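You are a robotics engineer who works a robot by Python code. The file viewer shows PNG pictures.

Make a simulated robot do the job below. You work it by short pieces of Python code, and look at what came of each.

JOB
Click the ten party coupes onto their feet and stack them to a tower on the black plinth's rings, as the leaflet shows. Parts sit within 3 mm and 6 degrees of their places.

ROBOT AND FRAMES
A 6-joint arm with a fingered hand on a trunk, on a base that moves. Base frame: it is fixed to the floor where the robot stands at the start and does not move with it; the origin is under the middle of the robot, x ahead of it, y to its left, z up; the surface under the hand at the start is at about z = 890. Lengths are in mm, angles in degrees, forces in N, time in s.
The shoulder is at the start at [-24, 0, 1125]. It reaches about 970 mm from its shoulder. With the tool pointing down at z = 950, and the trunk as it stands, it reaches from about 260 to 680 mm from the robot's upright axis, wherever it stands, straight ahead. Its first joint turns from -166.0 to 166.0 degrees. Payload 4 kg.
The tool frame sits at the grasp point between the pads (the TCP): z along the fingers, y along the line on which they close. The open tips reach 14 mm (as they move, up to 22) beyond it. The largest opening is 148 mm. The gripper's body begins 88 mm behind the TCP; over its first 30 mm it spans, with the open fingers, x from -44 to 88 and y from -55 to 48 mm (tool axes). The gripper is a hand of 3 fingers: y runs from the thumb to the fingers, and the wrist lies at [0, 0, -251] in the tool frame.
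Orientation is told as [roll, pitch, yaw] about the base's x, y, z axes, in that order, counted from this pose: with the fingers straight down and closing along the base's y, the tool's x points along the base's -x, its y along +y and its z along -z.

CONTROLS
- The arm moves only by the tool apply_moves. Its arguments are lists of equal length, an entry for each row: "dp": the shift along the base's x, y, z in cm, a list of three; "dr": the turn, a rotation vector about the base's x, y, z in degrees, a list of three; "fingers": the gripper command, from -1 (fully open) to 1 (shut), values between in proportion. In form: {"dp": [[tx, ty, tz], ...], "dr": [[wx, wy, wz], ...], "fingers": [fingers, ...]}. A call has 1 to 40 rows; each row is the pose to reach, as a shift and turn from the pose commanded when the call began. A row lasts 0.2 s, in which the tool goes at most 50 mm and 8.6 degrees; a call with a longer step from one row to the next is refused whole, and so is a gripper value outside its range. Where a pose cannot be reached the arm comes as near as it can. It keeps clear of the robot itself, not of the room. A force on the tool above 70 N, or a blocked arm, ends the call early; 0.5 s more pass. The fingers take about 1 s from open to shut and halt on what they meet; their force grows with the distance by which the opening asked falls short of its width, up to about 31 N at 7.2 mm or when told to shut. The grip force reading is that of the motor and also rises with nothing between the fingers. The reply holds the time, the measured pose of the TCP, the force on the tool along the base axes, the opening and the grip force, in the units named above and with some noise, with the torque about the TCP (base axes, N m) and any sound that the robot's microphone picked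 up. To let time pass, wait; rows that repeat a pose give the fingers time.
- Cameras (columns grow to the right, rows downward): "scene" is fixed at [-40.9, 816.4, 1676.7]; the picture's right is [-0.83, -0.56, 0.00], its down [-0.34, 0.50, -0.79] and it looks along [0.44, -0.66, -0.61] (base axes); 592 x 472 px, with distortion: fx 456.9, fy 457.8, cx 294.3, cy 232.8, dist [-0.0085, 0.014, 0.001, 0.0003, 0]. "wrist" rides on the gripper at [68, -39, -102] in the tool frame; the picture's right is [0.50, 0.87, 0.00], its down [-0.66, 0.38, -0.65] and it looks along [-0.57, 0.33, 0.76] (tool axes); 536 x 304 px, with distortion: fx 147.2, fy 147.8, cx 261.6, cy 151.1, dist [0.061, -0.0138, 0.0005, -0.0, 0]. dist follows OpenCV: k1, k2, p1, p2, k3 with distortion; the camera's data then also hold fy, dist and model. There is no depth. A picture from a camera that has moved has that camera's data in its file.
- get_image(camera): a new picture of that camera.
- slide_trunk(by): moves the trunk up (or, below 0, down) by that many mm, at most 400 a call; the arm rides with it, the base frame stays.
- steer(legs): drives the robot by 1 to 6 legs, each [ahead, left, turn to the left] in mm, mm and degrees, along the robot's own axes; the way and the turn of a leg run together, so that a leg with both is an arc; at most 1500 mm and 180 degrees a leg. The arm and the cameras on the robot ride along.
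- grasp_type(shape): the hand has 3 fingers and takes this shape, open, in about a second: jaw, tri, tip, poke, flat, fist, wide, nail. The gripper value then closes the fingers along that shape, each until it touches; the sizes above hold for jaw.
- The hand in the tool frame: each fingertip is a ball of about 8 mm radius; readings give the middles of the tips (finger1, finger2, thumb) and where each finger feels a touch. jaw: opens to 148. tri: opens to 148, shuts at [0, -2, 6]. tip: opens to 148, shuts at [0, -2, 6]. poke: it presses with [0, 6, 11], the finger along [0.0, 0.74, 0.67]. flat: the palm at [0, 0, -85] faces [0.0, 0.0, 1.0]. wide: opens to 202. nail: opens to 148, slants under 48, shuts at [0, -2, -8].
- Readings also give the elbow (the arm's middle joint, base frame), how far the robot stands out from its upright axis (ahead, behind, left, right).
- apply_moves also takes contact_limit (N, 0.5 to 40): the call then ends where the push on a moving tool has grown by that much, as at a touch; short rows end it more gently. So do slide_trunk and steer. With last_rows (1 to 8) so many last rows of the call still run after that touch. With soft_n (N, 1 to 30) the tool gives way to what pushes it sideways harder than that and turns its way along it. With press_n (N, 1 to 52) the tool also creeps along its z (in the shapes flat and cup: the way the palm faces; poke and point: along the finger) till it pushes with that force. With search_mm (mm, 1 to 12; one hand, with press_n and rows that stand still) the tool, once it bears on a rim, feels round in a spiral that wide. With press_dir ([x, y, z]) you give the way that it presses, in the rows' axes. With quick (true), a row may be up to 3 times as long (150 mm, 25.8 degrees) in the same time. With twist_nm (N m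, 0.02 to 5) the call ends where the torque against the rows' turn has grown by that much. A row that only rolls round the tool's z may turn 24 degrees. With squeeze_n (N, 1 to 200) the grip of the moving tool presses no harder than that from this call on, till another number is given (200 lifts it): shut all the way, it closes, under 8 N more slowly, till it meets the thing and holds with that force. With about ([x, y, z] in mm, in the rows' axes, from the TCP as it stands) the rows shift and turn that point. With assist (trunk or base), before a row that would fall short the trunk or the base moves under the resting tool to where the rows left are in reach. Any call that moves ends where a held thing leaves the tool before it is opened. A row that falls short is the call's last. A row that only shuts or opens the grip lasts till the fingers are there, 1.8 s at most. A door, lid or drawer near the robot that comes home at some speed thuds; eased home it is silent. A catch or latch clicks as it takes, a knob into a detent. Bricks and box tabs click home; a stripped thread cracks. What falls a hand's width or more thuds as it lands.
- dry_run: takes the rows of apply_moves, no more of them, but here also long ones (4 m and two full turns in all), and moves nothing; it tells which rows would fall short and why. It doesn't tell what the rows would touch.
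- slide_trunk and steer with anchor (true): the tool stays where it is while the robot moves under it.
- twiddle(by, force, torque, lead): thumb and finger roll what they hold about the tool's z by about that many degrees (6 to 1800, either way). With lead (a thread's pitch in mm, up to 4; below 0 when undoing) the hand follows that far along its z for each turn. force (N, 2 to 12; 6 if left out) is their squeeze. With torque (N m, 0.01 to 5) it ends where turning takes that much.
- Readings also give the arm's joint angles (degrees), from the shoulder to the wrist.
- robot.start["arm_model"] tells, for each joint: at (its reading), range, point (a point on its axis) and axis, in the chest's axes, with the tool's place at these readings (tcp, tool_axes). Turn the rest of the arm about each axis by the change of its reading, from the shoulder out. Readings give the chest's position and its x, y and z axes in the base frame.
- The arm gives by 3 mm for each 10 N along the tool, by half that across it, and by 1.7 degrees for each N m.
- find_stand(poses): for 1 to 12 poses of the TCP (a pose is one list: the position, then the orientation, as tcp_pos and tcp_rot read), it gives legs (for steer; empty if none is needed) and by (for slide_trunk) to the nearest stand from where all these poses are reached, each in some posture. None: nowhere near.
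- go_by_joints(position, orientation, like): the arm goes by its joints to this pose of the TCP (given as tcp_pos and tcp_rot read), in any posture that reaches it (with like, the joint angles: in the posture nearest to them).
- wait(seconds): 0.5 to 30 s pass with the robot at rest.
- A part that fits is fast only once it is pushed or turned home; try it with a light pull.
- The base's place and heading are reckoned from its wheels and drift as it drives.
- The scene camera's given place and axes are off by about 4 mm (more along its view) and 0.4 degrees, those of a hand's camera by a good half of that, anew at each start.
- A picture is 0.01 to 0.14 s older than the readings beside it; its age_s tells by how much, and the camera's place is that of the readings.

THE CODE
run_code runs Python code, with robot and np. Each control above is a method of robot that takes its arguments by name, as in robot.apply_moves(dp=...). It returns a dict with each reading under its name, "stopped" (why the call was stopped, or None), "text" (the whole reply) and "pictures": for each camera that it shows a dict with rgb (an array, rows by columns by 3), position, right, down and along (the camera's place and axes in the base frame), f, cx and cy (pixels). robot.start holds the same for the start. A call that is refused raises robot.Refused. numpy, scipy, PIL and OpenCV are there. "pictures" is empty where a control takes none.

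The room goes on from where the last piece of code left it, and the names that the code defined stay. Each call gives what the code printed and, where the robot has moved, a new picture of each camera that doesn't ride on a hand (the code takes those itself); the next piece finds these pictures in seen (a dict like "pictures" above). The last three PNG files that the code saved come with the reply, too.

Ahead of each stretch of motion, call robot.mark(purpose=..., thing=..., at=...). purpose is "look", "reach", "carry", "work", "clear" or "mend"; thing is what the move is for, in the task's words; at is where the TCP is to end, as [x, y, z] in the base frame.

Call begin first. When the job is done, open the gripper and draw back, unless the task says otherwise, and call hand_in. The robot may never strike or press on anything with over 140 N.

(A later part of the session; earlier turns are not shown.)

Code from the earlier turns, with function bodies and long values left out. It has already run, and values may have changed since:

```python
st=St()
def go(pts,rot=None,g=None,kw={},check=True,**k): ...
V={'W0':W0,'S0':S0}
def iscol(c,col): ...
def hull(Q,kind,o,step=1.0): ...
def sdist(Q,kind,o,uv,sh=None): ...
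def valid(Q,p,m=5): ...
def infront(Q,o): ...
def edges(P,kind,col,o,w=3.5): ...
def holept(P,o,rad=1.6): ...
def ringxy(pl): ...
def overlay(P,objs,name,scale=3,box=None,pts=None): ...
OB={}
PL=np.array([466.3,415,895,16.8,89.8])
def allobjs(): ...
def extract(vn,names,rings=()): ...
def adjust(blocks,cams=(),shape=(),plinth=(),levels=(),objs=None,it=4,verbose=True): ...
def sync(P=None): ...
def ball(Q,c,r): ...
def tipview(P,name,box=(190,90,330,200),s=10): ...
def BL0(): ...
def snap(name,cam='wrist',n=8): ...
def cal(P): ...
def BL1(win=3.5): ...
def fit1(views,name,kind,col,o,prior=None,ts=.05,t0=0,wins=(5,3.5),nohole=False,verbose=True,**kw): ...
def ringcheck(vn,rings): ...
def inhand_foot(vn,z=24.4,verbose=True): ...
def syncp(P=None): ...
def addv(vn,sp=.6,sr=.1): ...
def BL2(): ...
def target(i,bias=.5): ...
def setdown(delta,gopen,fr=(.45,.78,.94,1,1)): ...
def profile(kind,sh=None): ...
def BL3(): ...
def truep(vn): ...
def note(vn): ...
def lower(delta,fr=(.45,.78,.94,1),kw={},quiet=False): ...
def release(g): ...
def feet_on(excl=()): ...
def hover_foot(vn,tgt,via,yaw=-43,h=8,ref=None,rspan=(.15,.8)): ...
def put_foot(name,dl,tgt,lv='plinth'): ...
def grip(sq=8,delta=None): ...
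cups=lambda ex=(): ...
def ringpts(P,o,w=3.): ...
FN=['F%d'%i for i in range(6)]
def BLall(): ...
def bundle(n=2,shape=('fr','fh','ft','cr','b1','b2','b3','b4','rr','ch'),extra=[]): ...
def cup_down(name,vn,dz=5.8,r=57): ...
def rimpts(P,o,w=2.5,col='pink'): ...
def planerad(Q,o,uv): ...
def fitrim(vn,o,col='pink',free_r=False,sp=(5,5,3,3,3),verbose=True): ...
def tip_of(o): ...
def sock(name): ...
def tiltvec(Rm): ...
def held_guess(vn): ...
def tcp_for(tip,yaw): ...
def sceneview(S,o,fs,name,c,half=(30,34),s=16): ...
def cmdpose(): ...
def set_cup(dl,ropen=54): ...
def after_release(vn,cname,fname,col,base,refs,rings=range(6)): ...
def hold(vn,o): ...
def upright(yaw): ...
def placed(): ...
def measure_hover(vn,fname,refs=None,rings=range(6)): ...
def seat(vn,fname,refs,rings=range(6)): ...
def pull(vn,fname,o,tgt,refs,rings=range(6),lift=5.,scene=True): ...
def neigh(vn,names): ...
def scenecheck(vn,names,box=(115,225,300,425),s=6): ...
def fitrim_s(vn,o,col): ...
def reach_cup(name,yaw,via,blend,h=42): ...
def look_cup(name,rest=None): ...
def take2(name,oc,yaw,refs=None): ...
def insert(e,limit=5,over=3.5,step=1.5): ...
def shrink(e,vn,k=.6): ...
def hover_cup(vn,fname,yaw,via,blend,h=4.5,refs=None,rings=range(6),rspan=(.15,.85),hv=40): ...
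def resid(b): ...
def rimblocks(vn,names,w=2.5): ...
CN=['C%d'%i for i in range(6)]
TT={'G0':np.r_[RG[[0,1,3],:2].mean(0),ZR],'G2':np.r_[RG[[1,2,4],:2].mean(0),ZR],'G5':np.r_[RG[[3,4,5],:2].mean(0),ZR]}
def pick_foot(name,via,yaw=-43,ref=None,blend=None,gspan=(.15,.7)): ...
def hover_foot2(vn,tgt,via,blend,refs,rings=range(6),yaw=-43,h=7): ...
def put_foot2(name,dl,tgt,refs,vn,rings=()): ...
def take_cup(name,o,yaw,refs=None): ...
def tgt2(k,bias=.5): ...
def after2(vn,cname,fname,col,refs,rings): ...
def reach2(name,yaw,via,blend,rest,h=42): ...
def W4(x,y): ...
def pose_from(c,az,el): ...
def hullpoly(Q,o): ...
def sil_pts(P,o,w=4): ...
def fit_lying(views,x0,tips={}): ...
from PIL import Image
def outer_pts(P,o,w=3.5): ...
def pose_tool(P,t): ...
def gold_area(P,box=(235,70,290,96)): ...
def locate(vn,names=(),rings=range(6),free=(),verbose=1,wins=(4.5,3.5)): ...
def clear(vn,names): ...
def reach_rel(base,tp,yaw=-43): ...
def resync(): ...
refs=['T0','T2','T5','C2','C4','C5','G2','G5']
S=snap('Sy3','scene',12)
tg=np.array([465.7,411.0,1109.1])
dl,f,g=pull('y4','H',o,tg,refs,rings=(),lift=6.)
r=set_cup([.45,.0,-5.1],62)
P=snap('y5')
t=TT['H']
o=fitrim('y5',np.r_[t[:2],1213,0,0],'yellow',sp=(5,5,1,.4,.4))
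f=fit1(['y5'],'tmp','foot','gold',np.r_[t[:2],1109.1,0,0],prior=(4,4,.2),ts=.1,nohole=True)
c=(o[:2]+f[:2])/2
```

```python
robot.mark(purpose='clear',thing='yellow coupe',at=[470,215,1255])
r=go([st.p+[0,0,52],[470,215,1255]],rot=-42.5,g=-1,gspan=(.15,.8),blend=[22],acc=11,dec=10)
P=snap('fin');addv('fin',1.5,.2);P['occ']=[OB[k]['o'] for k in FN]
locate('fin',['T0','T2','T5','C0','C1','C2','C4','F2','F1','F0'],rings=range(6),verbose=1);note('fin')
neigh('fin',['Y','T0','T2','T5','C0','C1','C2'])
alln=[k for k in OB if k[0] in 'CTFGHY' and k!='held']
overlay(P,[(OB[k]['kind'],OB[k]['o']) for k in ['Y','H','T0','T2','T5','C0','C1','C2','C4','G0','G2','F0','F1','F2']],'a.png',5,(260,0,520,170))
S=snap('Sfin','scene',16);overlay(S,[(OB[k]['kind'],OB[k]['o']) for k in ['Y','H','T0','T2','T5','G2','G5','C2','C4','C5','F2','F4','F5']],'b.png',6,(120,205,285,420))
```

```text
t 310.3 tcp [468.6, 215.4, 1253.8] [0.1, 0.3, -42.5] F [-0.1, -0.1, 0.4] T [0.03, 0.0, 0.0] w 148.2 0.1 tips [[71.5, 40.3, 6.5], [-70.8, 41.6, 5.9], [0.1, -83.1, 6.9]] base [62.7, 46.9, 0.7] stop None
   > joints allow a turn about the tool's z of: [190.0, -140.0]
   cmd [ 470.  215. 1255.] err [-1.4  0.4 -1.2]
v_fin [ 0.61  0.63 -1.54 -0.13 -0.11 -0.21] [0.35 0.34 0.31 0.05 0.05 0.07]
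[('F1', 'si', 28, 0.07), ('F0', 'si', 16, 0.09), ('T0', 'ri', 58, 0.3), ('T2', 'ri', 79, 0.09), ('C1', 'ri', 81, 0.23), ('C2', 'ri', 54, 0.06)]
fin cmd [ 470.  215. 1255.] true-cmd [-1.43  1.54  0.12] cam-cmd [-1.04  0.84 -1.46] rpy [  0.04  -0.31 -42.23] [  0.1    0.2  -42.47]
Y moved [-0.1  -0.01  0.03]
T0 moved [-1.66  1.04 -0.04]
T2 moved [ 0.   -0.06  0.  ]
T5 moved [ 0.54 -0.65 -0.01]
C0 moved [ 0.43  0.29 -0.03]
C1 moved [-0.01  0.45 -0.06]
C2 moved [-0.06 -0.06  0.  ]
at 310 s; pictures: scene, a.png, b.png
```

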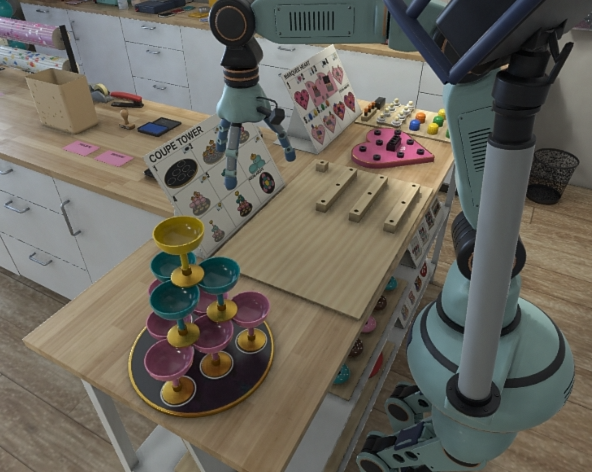

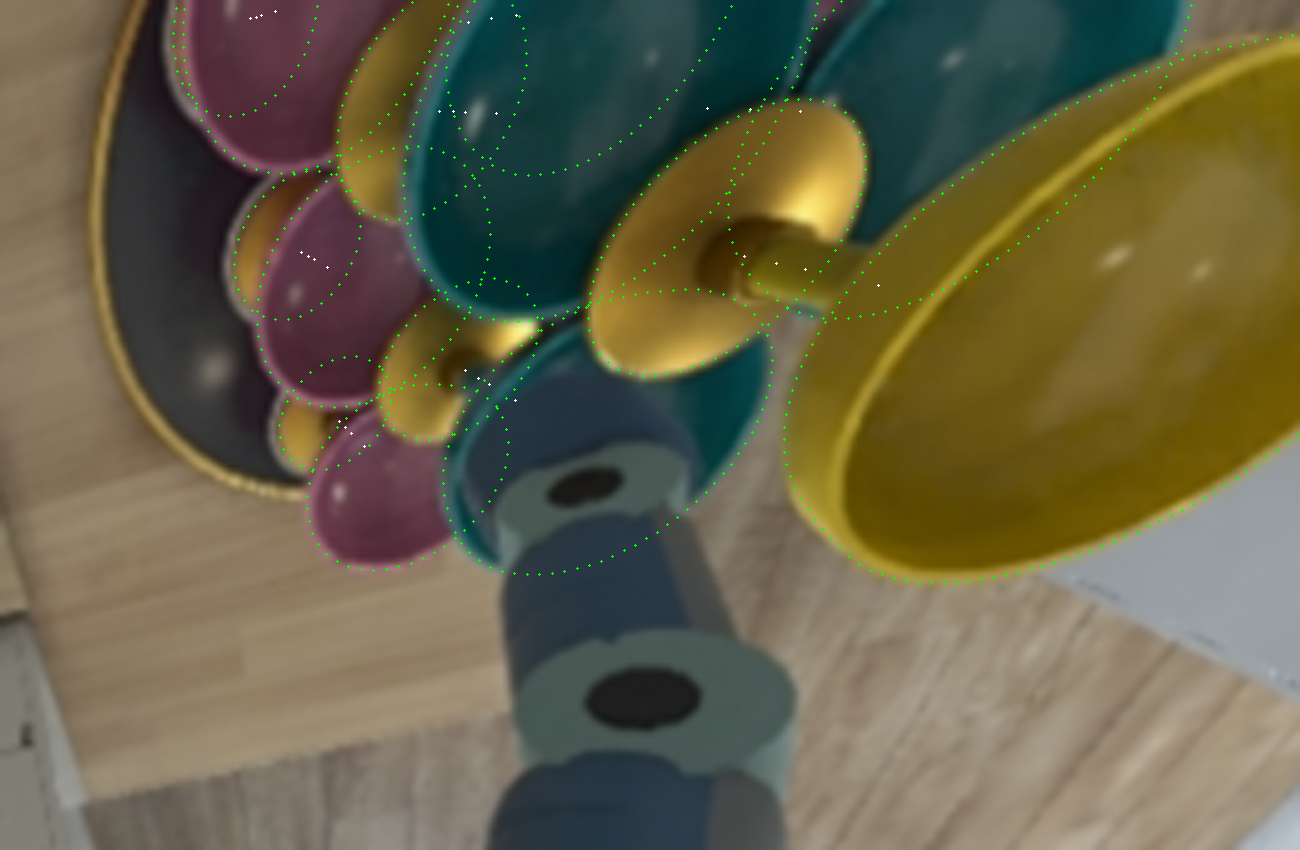

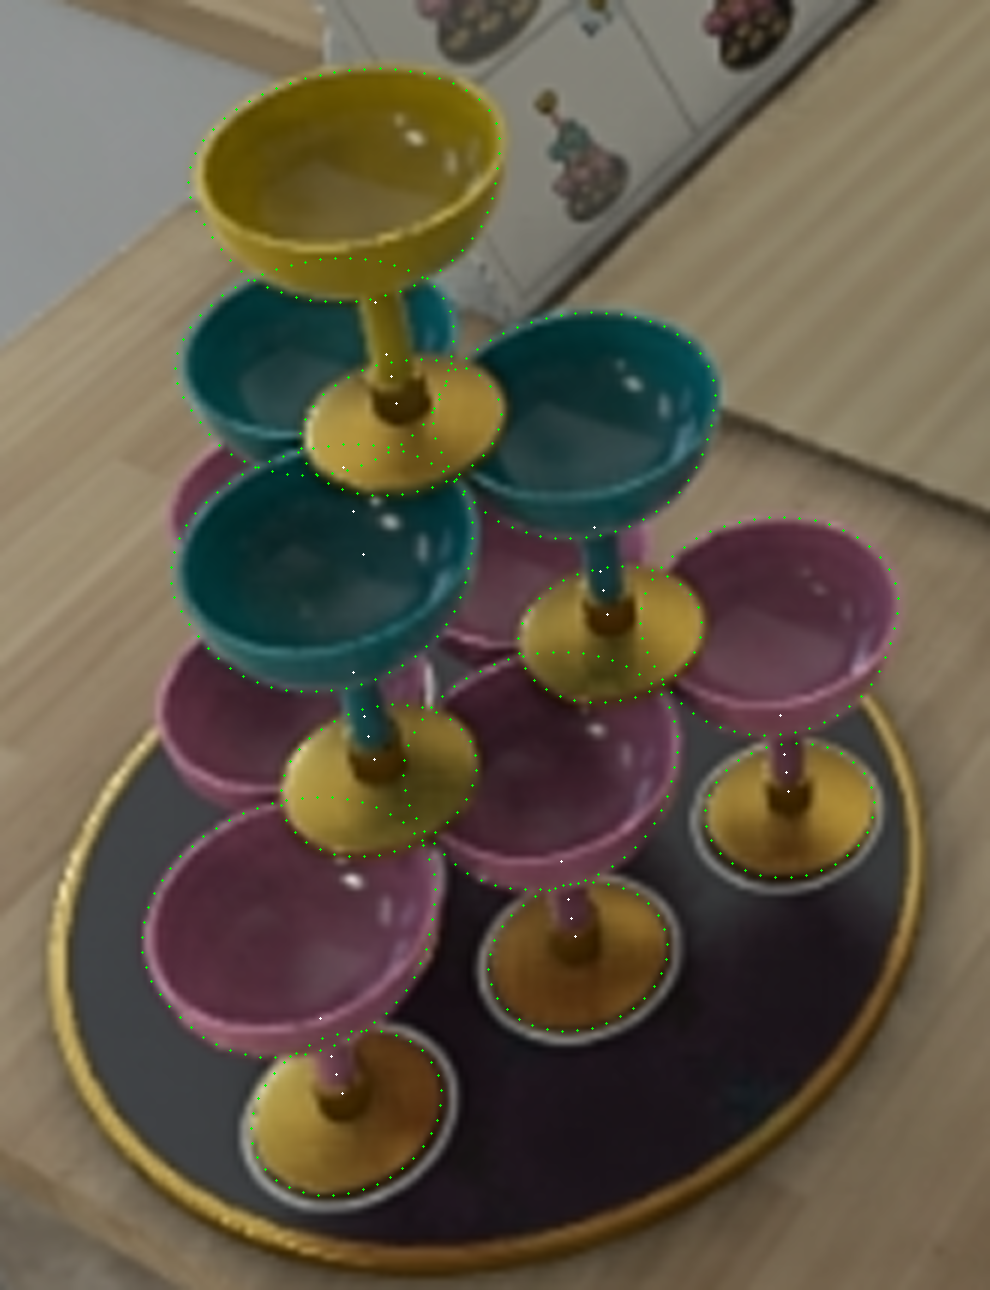

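```python
import cv2
def shift(a,b,box):
    A=V[a]['rgbf'][box[1]:box[3],box[0]:box[2]].astype('float32');B=V[b]['rgbf'][box[1]:box[3],box[0]:box[2]].astype('float32')
    A=A[...,0];B=B[...,0];W=np.eye(2,3,dtype='float32')
    cc,W=cv2.findTransformECC(A,B,W,cv2.MOTION_TRANSLATION,(3,200,1e-6),None,1);return round(cc,3),W[:,2].round(2)
print('T0 left rim',shift('S8','Sfin',(146,257,162,279)),'T5',shift('S8','Sfin',(146,290,168,318)),'T2',shift('S8','Sfin',(222,256,243,280)),'C5',shift('S8','Sfin',(140,345,165,380)))
th=np.radians(PL[3]);print(PL)
try: print({k:np.round(v,1) for k,v in TT.items()})
except Exception as e: print(e)
for c,t in (('T0','G0'),('T2','G2'),('T5','G5'),('Y','H')): print(c,(OB[c]['o'][:2]-TT[t][:2]).round(2),OB[c]['o'][2].round(1))
g=[TT[k][:2] for k in ('G0','G2','G5')];c=PL[:2]
rg=[c+2*(x-c) for x in g]+[c-(x-c) for x in g]
for k in CN: 
    d=[OB[k]['o'][:2]-x for x in rg];print(k,min(d,key=np.linalg.norm).round(2))
A=np.array(robot.start['pictures']['scene']['rgb']).astype('uint8');B=np.clip(V['Sfin']['rgbf'],0,255).astype('uint8')
Image.fromarray(np.hstack([A,B])).resize((1776,708),Image.LANCZOS).save('a.png')
```

```text
T0 left rim (1.0, array([0.06, 0.03], dtype=float32)) T5 (0.988, array([ 0.16, -0.15], dtype=float32)) T2 (0.995, array([0.15, 0.02], dtype=float32)) C5 (0.996, array([-0., -0.], dtype=float32))
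[465.6875286  410.77133435 899.90770018  16.25326962  89.34001021]
{'G0': array([ 515.8,  398.5, 1004.8]), 'G2': array([ 430. ,  373.5, 1004.8]), 'G5': array([ 451.3,  460.3, 1004.8]), 'H': array([ 465.7,  410.8, 1109.3])}
T0 [0.22 0.23] 1109.0
T2 [-0.49  0.46] 1108.8
T5 [-1.65 -0.02] 1109.1
Y [0.06 0.93] 1213.0
C0 [-0.35  0.18]
C1 [ 0.21 -0.03]
C2 [-0.86 -0.99]
C3 [-0.23  0.09]
C4 [-0.41  0.73]
C5 [0.45 0.45]
at 310 s; pictures: a.png
```

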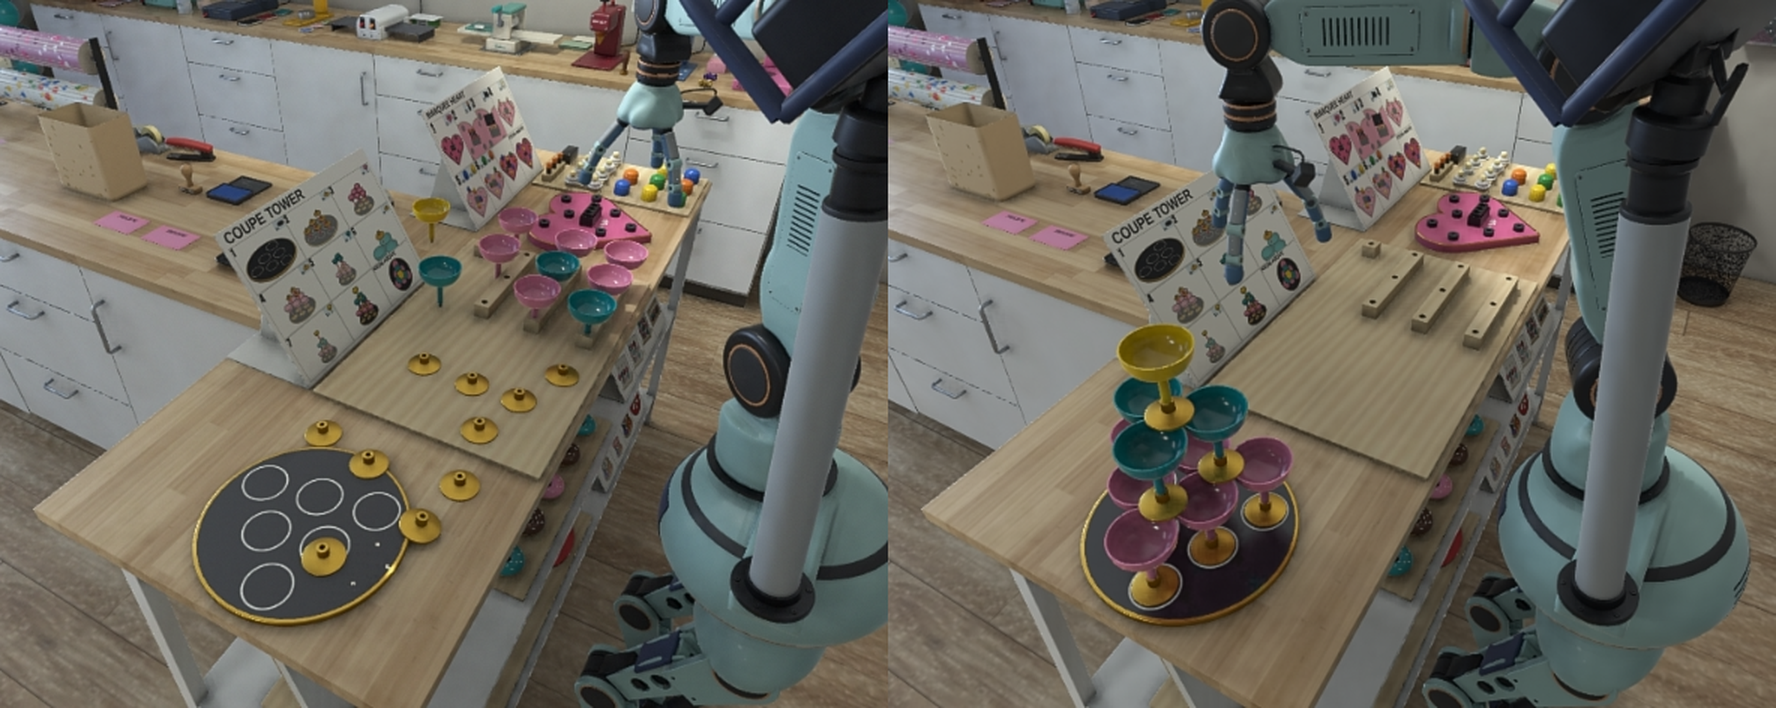

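Request:
hand_in()

```text
Handed in.
```

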